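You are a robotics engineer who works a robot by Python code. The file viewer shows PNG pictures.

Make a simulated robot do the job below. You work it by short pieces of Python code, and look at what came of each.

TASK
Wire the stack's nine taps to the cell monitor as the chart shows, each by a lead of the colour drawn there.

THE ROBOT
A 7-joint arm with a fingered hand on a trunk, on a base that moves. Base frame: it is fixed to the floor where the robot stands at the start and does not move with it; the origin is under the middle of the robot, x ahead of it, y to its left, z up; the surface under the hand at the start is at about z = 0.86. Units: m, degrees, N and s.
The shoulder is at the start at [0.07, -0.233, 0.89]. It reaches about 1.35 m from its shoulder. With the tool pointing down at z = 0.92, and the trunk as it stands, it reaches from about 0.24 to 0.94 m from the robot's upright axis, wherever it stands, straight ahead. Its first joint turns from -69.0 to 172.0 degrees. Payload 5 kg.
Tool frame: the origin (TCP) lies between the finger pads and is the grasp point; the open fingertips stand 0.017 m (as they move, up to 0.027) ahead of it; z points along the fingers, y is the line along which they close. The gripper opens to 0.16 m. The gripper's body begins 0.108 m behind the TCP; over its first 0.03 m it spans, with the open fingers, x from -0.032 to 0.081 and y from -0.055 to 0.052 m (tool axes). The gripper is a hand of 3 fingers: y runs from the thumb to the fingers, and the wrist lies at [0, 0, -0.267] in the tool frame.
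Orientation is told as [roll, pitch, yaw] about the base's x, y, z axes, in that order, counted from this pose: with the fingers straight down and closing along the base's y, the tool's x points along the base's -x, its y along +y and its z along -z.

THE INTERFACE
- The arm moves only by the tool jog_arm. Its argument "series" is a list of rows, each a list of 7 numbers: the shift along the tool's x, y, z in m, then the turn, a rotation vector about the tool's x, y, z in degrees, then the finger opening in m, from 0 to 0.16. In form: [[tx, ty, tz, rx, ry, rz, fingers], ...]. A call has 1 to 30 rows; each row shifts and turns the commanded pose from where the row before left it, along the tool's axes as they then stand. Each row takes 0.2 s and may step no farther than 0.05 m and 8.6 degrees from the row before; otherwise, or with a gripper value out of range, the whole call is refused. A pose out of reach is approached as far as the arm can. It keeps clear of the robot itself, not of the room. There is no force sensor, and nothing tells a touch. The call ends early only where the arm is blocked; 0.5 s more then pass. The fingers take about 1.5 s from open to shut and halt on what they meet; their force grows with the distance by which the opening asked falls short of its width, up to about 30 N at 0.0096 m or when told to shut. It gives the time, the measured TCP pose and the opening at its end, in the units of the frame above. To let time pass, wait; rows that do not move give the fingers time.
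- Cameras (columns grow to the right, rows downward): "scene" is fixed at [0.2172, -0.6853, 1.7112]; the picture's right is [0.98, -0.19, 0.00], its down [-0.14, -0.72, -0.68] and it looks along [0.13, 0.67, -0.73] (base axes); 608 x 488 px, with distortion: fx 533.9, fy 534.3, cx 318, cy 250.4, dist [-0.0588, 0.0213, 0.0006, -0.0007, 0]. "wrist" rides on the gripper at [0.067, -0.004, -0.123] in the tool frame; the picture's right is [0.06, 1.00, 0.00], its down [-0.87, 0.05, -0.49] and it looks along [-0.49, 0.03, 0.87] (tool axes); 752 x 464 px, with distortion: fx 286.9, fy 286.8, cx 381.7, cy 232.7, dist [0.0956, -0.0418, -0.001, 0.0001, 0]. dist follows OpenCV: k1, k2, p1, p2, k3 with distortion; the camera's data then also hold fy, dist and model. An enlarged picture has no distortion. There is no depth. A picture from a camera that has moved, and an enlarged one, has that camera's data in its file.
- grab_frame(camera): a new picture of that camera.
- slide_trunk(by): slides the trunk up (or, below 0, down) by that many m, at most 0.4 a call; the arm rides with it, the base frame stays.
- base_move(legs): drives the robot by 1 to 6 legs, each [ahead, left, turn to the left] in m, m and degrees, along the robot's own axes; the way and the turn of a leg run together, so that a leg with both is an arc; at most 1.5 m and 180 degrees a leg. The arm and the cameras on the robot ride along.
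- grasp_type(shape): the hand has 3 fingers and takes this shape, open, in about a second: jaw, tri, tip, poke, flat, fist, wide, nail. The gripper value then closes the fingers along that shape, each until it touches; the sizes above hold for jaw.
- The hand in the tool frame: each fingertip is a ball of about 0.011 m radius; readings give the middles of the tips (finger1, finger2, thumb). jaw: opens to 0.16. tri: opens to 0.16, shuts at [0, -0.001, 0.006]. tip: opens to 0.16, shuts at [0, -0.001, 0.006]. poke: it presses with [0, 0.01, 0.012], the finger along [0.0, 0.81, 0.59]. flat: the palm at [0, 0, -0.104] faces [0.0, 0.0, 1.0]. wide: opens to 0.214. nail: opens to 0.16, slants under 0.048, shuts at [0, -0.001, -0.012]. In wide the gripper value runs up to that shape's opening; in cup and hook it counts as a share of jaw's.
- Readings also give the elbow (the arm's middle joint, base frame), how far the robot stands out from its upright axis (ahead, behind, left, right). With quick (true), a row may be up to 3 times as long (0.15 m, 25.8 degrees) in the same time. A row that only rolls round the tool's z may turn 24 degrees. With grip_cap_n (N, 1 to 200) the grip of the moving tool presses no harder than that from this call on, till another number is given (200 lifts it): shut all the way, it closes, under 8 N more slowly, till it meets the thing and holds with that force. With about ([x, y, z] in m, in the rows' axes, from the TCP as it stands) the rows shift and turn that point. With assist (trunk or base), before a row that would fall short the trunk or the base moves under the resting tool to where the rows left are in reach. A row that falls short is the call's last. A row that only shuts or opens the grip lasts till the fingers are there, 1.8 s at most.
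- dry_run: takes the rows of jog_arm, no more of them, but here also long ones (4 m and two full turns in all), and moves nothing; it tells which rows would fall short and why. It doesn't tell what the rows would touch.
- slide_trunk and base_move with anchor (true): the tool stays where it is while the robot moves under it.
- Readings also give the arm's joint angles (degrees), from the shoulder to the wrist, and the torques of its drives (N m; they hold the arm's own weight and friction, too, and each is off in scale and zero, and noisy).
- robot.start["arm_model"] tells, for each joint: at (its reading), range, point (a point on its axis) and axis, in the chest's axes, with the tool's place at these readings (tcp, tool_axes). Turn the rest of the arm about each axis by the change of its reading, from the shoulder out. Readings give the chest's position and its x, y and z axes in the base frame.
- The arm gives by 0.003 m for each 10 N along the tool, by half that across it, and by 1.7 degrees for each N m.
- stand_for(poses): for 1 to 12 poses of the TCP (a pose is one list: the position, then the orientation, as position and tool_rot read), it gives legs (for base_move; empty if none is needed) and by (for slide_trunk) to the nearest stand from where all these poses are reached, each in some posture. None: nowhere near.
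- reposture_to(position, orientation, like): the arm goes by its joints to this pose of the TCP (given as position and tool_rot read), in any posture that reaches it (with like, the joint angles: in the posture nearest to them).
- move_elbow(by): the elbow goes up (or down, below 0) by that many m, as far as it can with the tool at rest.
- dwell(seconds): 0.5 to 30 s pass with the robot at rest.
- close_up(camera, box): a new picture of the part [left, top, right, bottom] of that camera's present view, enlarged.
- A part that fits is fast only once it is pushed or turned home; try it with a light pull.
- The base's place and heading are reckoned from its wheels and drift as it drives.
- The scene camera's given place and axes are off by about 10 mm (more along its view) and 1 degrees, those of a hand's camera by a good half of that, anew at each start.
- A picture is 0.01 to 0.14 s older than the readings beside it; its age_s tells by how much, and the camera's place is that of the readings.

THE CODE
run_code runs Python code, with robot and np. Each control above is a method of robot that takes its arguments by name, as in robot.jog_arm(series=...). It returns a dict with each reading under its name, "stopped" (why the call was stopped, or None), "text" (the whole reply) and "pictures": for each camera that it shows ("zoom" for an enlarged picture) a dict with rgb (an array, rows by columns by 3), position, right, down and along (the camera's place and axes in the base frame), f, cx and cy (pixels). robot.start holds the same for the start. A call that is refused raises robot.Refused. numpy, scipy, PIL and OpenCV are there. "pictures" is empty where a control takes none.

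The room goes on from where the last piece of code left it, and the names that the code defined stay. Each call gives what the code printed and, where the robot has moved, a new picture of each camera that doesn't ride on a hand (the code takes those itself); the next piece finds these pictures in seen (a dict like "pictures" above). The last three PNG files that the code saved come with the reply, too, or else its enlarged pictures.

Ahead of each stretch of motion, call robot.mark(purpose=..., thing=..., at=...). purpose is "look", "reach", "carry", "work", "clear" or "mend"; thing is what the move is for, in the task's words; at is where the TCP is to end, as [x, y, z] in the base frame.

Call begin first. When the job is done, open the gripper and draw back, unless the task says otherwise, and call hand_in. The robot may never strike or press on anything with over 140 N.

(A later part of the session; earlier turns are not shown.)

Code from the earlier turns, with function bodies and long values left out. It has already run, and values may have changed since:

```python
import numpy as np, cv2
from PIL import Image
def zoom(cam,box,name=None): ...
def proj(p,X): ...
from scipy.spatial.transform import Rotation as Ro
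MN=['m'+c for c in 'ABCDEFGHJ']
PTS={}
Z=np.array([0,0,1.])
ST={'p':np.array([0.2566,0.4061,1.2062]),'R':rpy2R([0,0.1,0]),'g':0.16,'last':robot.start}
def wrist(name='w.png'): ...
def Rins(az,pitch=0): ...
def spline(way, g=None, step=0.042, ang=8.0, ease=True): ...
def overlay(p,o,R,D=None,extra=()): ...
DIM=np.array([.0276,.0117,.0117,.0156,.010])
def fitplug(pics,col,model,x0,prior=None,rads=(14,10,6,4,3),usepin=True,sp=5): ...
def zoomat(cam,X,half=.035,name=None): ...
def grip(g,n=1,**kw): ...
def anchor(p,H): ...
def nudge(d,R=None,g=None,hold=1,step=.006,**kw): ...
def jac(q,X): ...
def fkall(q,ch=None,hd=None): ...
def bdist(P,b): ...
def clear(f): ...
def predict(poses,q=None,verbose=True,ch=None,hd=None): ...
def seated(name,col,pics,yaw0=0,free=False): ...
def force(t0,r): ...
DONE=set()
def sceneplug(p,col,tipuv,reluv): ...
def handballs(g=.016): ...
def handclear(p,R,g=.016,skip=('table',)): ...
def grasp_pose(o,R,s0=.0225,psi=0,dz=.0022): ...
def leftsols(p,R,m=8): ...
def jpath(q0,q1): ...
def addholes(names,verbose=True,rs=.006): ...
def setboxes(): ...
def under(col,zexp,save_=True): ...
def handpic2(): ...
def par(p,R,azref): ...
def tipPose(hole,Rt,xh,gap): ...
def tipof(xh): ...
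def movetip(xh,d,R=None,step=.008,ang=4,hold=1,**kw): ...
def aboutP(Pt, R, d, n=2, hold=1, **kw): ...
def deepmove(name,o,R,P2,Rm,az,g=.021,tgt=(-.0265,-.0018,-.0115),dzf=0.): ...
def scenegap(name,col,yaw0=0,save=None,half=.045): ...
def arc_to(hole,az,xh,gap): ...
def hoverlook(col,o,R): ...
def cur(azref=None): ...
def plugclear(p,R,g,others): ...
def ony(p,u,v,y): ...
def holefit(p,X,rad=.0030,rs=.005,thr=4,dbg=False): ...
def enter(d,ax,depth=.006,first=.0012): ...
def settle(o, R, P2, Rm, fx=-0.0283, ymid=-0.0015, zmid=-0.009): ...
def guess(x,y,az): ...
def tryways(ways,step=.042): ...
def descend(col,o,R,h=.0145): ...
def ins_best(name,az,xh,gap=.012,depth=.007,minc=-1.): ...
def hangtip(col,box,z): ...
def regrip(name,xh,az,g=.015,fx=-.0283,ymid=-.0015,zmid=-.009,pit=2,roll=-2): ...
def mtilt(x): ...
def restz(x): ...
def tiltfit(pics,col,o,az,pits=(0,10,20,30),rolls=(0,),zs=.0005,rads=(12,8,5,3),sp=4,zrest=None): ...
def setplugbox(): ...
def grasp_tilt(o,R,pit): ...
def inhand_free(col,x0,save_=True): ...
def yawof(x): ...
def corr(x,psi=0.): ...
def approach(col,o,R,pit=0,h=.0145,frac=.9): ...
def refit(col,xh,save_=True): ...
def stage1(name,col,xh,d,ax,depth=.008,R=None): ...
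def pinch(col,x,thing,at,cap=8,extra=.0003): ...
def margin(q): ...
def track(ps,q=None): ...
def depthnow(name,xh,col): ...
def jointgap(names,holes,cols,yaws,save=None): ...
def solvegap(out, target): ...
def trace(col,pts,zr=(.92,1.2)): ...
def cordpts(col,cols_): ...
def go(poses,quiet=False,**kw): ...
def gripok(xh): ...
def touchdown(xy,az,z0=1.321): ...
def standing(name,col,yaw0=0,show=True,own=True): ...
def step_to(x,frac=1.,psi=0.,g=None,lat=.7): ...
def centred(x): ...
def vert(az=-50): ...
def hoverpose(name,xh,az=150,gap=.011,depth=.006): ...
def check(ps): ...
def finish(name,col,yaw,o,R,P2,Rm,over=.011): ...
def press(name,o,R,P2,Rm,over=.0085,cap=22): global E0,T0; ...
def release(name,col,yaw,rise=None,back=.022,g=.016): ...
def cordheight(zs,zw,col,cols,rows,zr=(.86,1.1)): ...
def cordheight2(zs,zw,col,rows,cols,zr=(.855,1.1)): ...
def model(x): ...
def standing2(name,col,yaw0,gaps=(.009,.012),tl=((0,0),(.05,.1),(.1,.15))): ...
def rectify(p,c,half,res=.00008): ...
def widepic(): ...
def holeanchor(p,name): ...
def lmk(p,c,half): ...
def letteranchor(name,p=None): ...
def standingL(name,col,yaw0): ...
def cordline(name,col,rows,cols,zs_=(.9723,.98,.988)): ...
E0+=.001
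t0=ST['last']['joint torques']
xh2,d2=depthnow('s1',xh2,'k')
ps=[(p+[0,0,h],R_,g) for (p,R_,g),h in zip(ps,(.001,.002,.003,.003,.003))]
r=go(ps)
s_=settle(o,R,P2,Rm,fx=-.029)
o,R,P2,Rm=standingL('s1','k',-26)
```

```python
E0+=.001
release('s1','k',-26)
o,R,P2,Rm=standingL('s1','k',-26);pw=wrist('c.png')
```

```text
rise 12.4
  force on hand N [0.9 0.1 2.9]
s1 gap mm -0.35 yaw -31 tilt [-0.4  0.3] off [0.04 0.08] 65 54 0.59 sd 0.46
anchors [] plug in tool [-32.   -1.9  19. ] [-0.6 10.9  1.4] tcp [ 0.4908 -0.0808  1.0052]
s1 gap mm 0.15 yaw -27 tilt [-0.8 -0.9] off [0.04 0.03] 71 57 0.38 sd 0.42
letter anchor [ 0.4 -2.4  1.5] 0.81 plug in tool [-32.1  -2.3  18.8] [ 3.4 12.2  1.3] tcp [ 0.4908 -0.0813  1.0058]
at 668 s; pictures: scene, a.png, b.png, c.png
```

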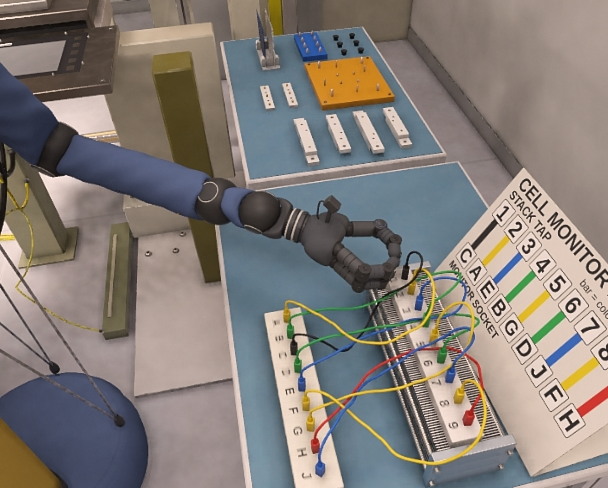

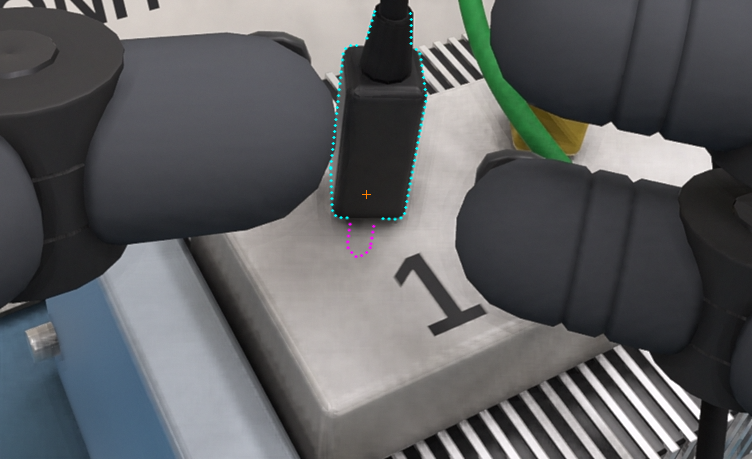

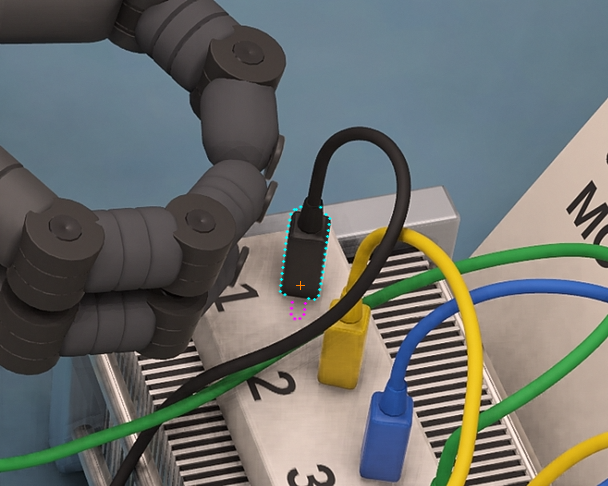

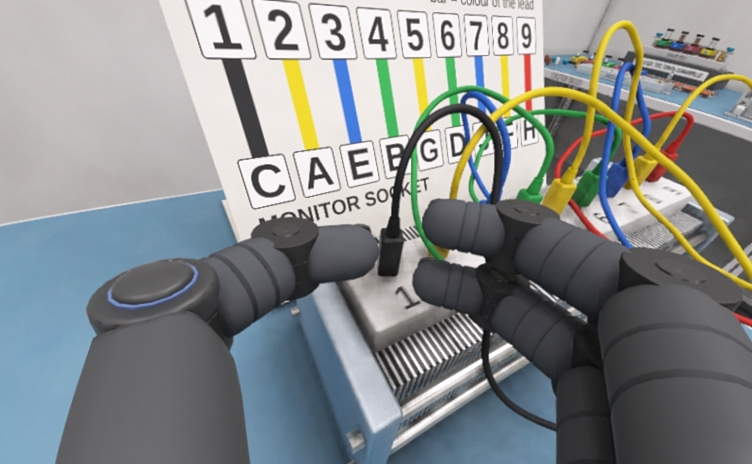

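```python
DONE.add('s1');setplugbox()
w=[cur(-30),[.455,-.05,1.03,-33,78,-2,.022],[.38,.01,1.075,-42,76,0,.07],[.30,.06,1.10,-50,76,0,.12]]
ps=spline(w);ok=check(ps);cl=[handclear(p,R_,g)[0][1] for p,R_,g in ps];print(cl)
if ok and min(cl)>12:
    robot.mark(purpose="clear",thing="wired stack and cell monitor",at=[.30,.06,1.10])
    r=go(ps+[ps[-1]]*2)
    pw=wrist('a.png');z1=zoom('scene',[250,240,530,464],'b.png');z2=zoom('scene',[430,170,608,440],'c.png')
```

```text
7 every row is in reach [ 76. -22. 131. 129. -13.  -0.  39.] margin 1 (87, 'panel')
[39.3, 69.5, 102.2, 124.3, 141.1, 163.4, 172.5]
t 670.6 pos [0.2984 0.0605 1.0993] err mm [-1.6  0.5 -0.7] rot err [-0.  -0.1  0.1] open 0.1186 stopped None
  q [72.9, -23.7, 126.9, 129.2, -9.1, -0.6, 40.7] elbow [-0.17, 0.6349, 1.3569] trunk [-0.925, 0.015] tips [[0.0155, 0.0697, 0.0067], [-0.0151, 0.0703, 0.0057], [-0.0005, -0.0721, 0.0048]]
at 671 s; pictures: scene, a.png, b.png, c.png
```

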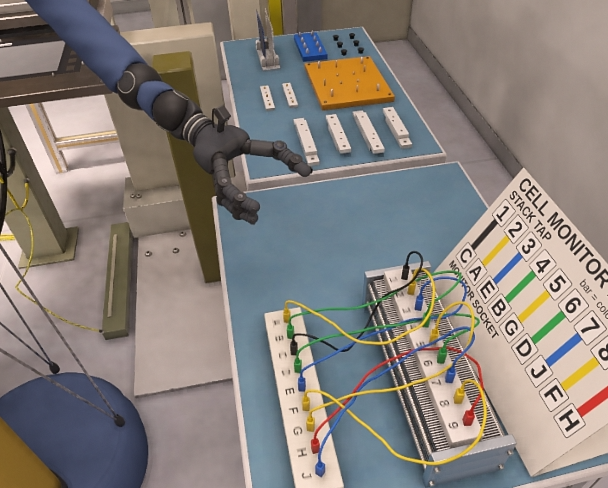

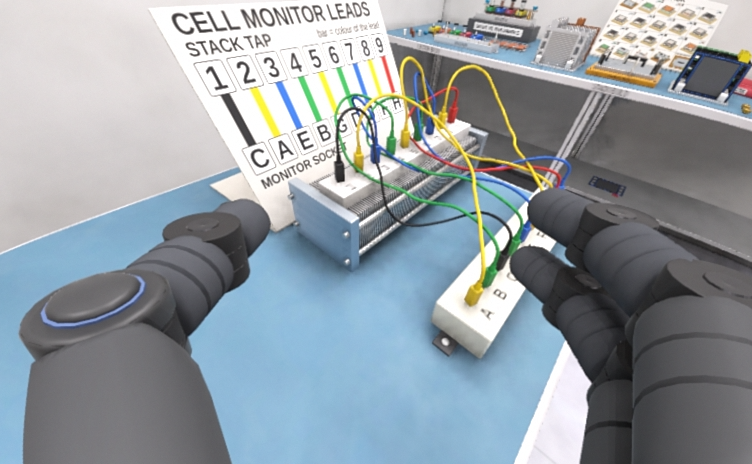

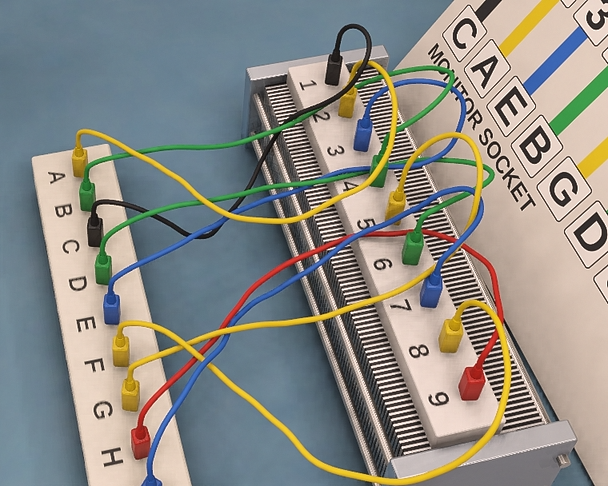

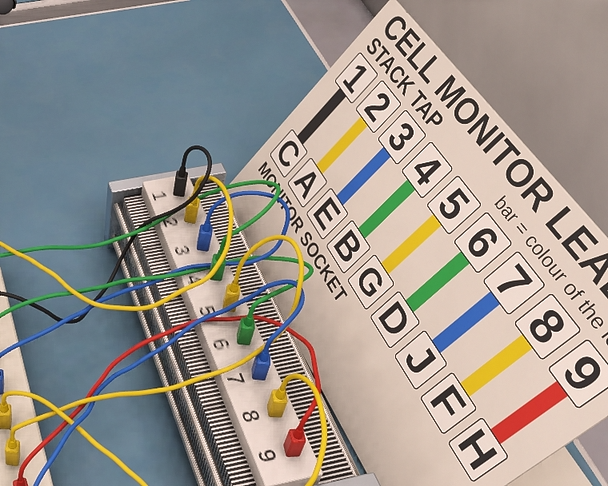

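```python
COLS={'s1':'k','s2':'y','s3':'b','s4':'g','s5':'y','s6':'g','s7':'b','s8':'y','s9':'r','mA':'y','mB':'g','mC':'k','mD':'g','mE':'b','mF':'y','mG':'y','mH':'r','mJ':'b'}
tiles=[]
for n,c in COLS.items():
    zs=zoomat('scene',PTS[n]+[0,0,.018],.03);o,R=seated(n,c,[zs],-22,free=False)
    im=overlay(zs,o,R);u=proj(zs,PTS[n]+[0,0,.016])[0].astype(int);u=np.clip(u,[60,90],[im.shape[1]-60,im.shape[0]-90])
    tiles.append(cv2.resize(im[u[1]-90:u[1]+90,u[0]-60:u[0]+60],(160,240)))
Image.fromarray(np.vstack([np.hstack(tiles[:9]),np.hstack(tiles[9:])])).save('a.png')
zoom('wrist',[310,50,500,200],'b.png');zoom('scene',[260,340,400,487],'c.png');
```

```text
s1 gap mm -0.08 yaw -26 tilt [-0. -0.] off [-0.05  0.02] 45 45 0.22 sd 0.48
s2 gap mm -0.04 yaw -29 tilt [-0.  -0.1] off [-0.19  0.1 ] 41 39 0.43 sd 0.47
s3 gap mm 0.33 yaw -25 tilt [0. 0.] off [ 0.07 -0.04] 44 44 0.3 sd 0.52
s4 gap mm 0.3 yaw -21 tilt [0.  0.1] off [ 0.01 -0.01] 34 34 0.38 sd 0.56
s5 gap mm 0.8 yaw -25 tilt [0.  0.1] off [ 0. -0.] 36 35 0.38 sd 0.48
s6 gap mm 0.14 yaw -20 tilt [0. 0.] off [-0.03  0.02] 45 44 0.29 sd 0.53
s7 gap mm 0.22 yaw -20 tilt [-0. -0.] off [-0.06  0.05] 33 33 0.19 sd 0.54
s8 gap mm -0.26 yaw -16 tilt [ 0. -0.] off [-0.04  0.04] 44 43 0.27 sd 0.53
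s9 gap mm -0.19 yaw -11 tilt [ 0.  -0.1] off [-0.02  0.04] 44 43 0.47 sd 0.55
mA gap mm -0.25 yaw -21 tilt [ 0.  -0.1] off [-0.08  0.01] 30 28 0.32 sd 0.65
mB gap mm -0.32 yaw -20 tilt [0. 0.] off [0. 0.] 32 32 0.17 sd 0.71
mC gap mm -0.24 yaw -18 tilt [0.  0.1] off [ 0.11 -0.01] 27 27 0.28 sd 0.62
mD gap mm -0.03 yaw -21 tilt [0.  0.1] off [ 0.15 -0.01] 34 33 0.35 sd 0.65
mE gap mm 0.19 yaw -16 tilt [0. 0.] off [0.03 0.  ] 32 31 0.3 sd 0.67
mF gap mm 0.09 yaw -16 tilt [0. 0.] off [-0.01  0.01] 40 38 0.28 sd 0.65
mG gap mm 0.83 yaw -22 tilt [0.  0.1] off [ 0.15 -0.02] 42 42 0.29 sd 0.64
mH gap mm -0.02 yaw 3 tilt [0.  0.1] off [-0.01  0.  ] 38 37 0.47 sd 0.73
mJ gap mm 0.51 yaw -43 tilt [-0.  -0.1] off [-0.05  0.01] 42 41 0.26 sd 0.68
at 671 s; pictures: a.png, b.png, c.png
```

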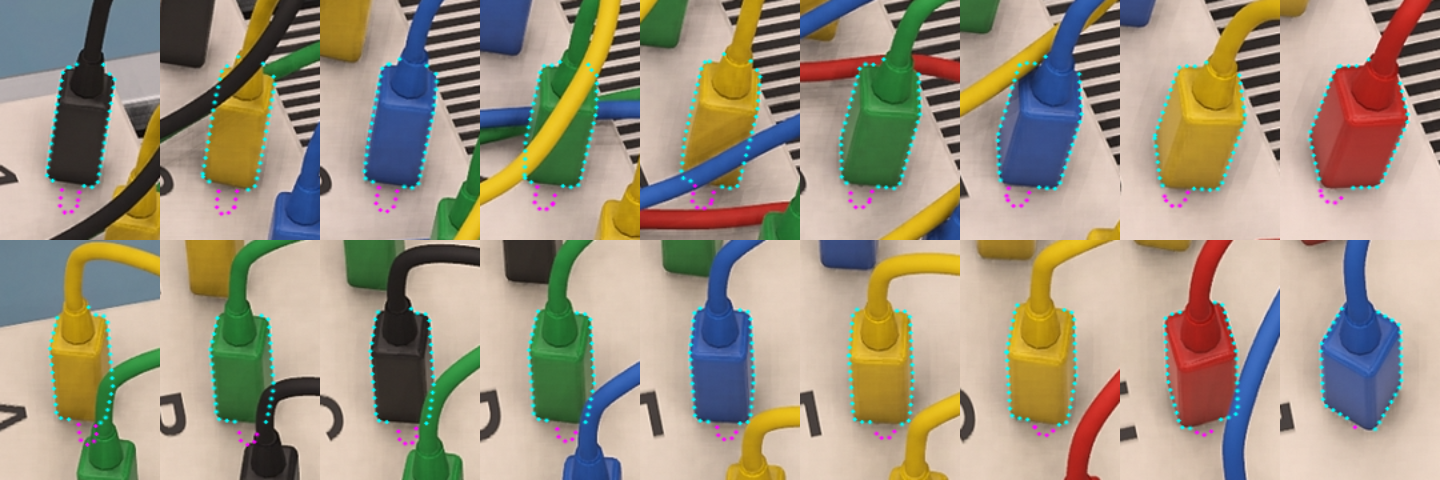

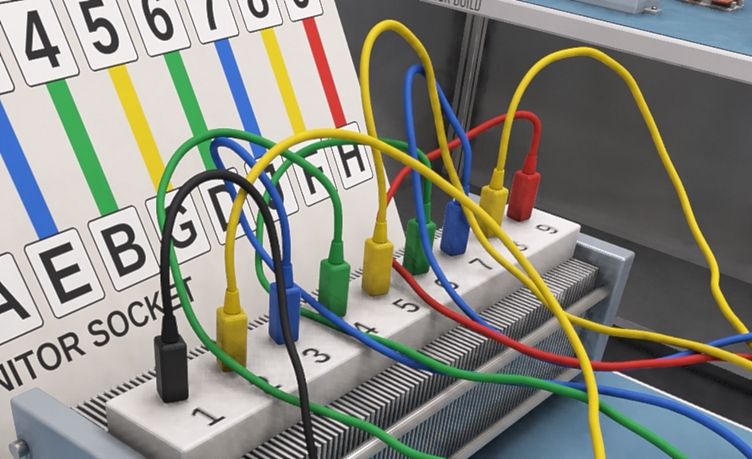

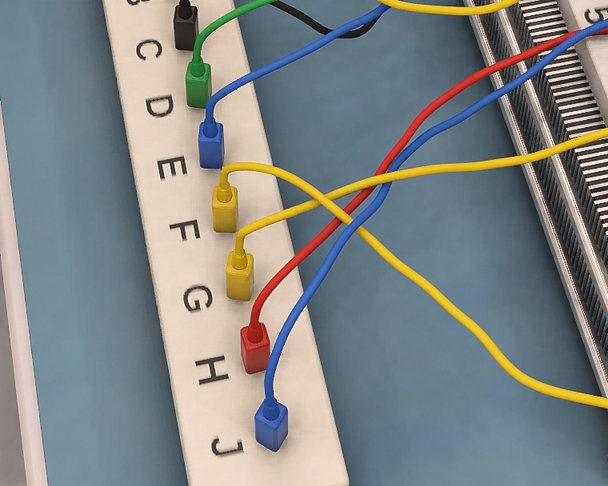

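```python
import io,contextlib
def quiet(f,*a,**k):
    with contextlib.redirect_stdout(io.StringIO()): return f(*a,**k)
YW={'s1':-26,'s2':-29,'s3':-25,'s4':-21,'s5':-25,'s6':-20,'s7':-20,'s8':-16,'s9':-11,'mA':-21,'mB':-20,'mC':-18,'mD':-21,'mE':-16,'mF':-16,'mG':-22,'mH':3,'mJ':-43}
def shift(n,p):
    H=PTS[n];ray_=(H-p['position'])/np.linalg.norm(H-p['position'])
    model=lambda x:(H+x[:3],Ro.from_rotvec([x[4],x[5],0]).as_matrix()@Rins(180+np.degrees(x[3])),DIM)
    x,info=fitplug([p],COLS[n],model,[0,0,0,np.radians(YW[n]),0,0],prior=lambda x:np.r_[x[:3]@ray_/.0002,x[4:]/.01,(x[3]-np.radians(YW[n]))/.05],usepin=False,rads=(20,12,6,4,3),sp=3)
    up=Z-(Z@ray_)*ray_;return x[:3]@up/(up@up)*1000,info['inl'],info['n'],model(x)
tiles=[]
for n in ('s1','s2','s3','s4','s5','s6','s7','s8','s9'):
    p=zoomat('wrist',PTS[n]+[0,0,.018],.03);s=shift(n,p);print(n,'wrist',round(s[0],2),s[1:3])
    im=overlay(p,*s[3][:2]);u=proj(p,PTS[n]+[0,0,.016])[0].astype(int);tiles.append(im[u[1]-130:u[1]+130,u[0]-70:u[0]+70])
Image.fromarray(np.hstack(tiles)).save('a.png')
for n in ('mE','mF','mG','mH','mJ','s4','s5','s6'):
    print(n,'scene',[round(shift(n,zoomat('scene',PTS[n]+[0,0,.018],h))[0],2) for h in (.03,.07,.08)])
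```

```text
s1 wrist 0.91 (111, 117)
s2 wrist 0.93 (100, 102)
s3 wrist 1.25 (86, 91)
s4 wrist 1.22 (91, 93)
s5 wrist 1.29 (98, 103)
s6 wrist 1.45 (77, 79)
s7 wrist 1.45 (66, 70)
s8 wrist 1.39 (66, 75)
s9 wrist 1.56 (93, 93)
mE scene [np.float64(0.22), np.float64(0.26), np.float64(0.36)]
mF scene [np.float64(0.02), np.float64(0.2), np.float64(0.18)]
mG scene [np.float64(0.9), np.float64(0.9), np.float64(0.94)]
mH scene [np.float64(0.18), np.float64(0.3), np.float64(0.34)]
mJ scene [np.float64(0.55), np.float64(0.75), np.float64(0.82)]
s4 scene [np.float64(0.44), np.float64(0.28), np.float64(0.35)]
s5 scene [np.float64(0.82), np.float64(0.93), np.float64(0.94)]
s6 scene [np.float64(0.25), np.float64(0.32), np.float64(0.29)]
at 671 s; pictures: a.png
```

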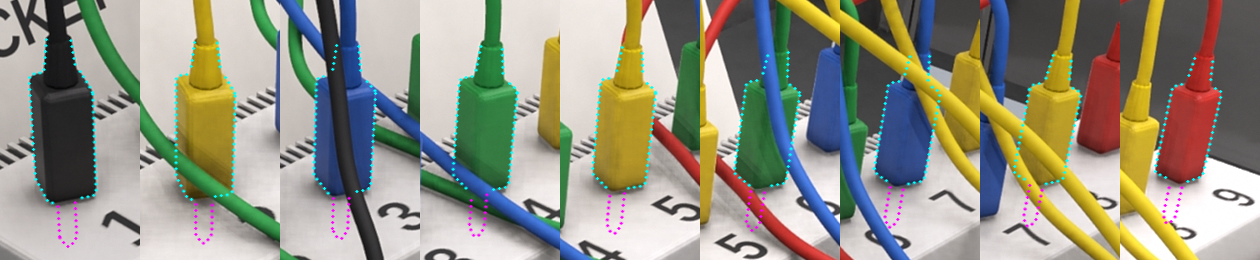

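```python
print(np.round(np.array([PTS[n] for n in MN])*1000,2))
robot.mark(purpose="clear",thing="wired stack and cell monitor",at=[.30,.06,1.10])
r=grip(.16)
tiles=[]
for n in MN:
    p=zoomat('wrist',PTS[n]+[0,0,.018],.03)
    try: s=shift(n,p)
    except Exception as ex: print(n,'no fit');continue
    print(n,'wrist',round(s[0],2),s[1:3])
    im=overlay(p,*s[3][:2]);u=proj(p,PTS[n]+[0,0,.016])[0].astype(int);tiles.append(im[u[1]-130:u[1]+130,u[0]-70:u[0]+70])
Image.fromarray(np.hstack(tiles)).save('a.png');zoom('wrist',[440,150,640,320],'b.png');
```

```text
[[ 282.    -86.2   905.7 ]
 [ 281.86 -122.29  905.74]
 [ 281.74 -158.34  905.75]
 [ 281.66 -194.38  905.76]
 [ 281.61 -230.39  905.76]
 [ 281.56 -266.41  905.76]
 [ 281.53 -302.43  905.75]
 [ 281.51 -338.44  905.75]
 [ 281.5  -374.46  905.75]]
t 671.6 pos [0.2984 0.0605 1.0992] err mm [-1.6  0.5 -0.8] rot err [-0.  -0.1  0.1] open 0.1593 stopped None
  q [72.9, -23.6, 126.9, 129.2, -9.1, -0.6, 40.7] elbow [-0.17, 0.6349, 1.3569] trunk [-0.925, 0.015] tips [[0.0156, 0.0911, 0.0057], [-0.0154, 0.0903, 0.0062], [0.0, -0.0919, 0.0054]]
mA wrist -1.52 (105, 106)
mB wrist -1.01 (62, 64)
mC wrist -1.36 (56, 75)
mD wrist -0.81 (68, 75)
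mE wrist -0.72 (56, 65)
mF wrist -0.56 (42, 46)
mG wrist -0.4 (71, 74)
mH wrist -0.39 (58, 64)
mJ wrist -0.1 (60, 64)
at 672 s; pictures: scene, a.png, b.png
```

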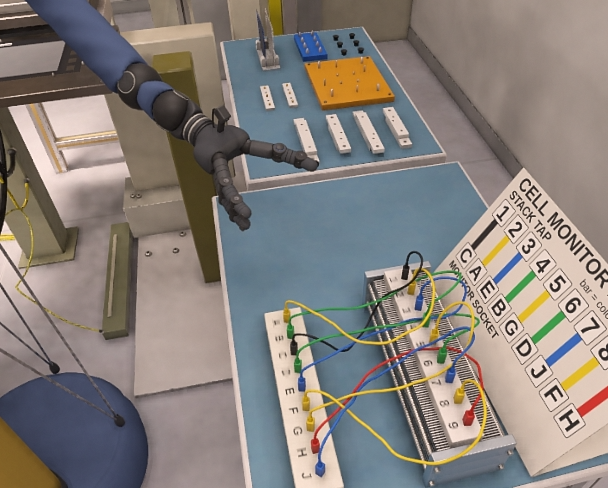

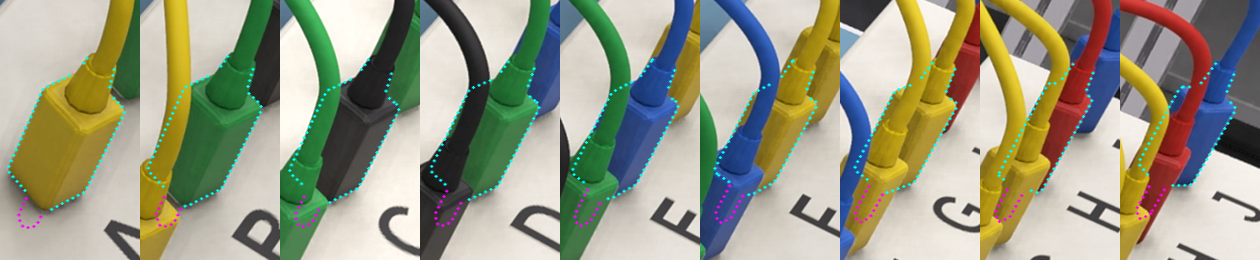

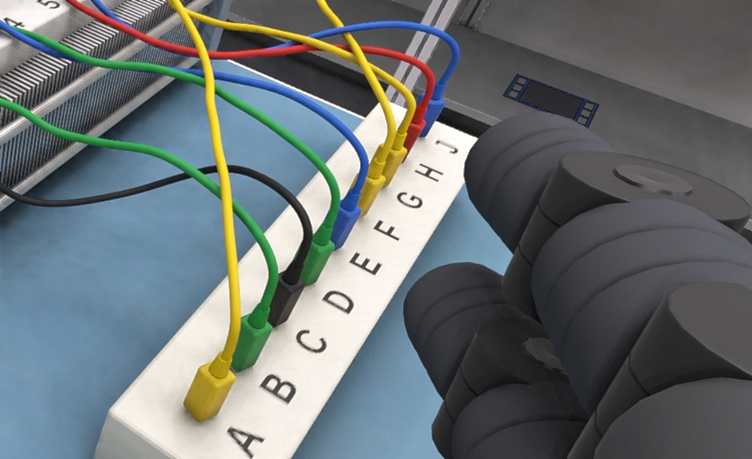

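Request:
hand_in()

```text
Handed in.
```

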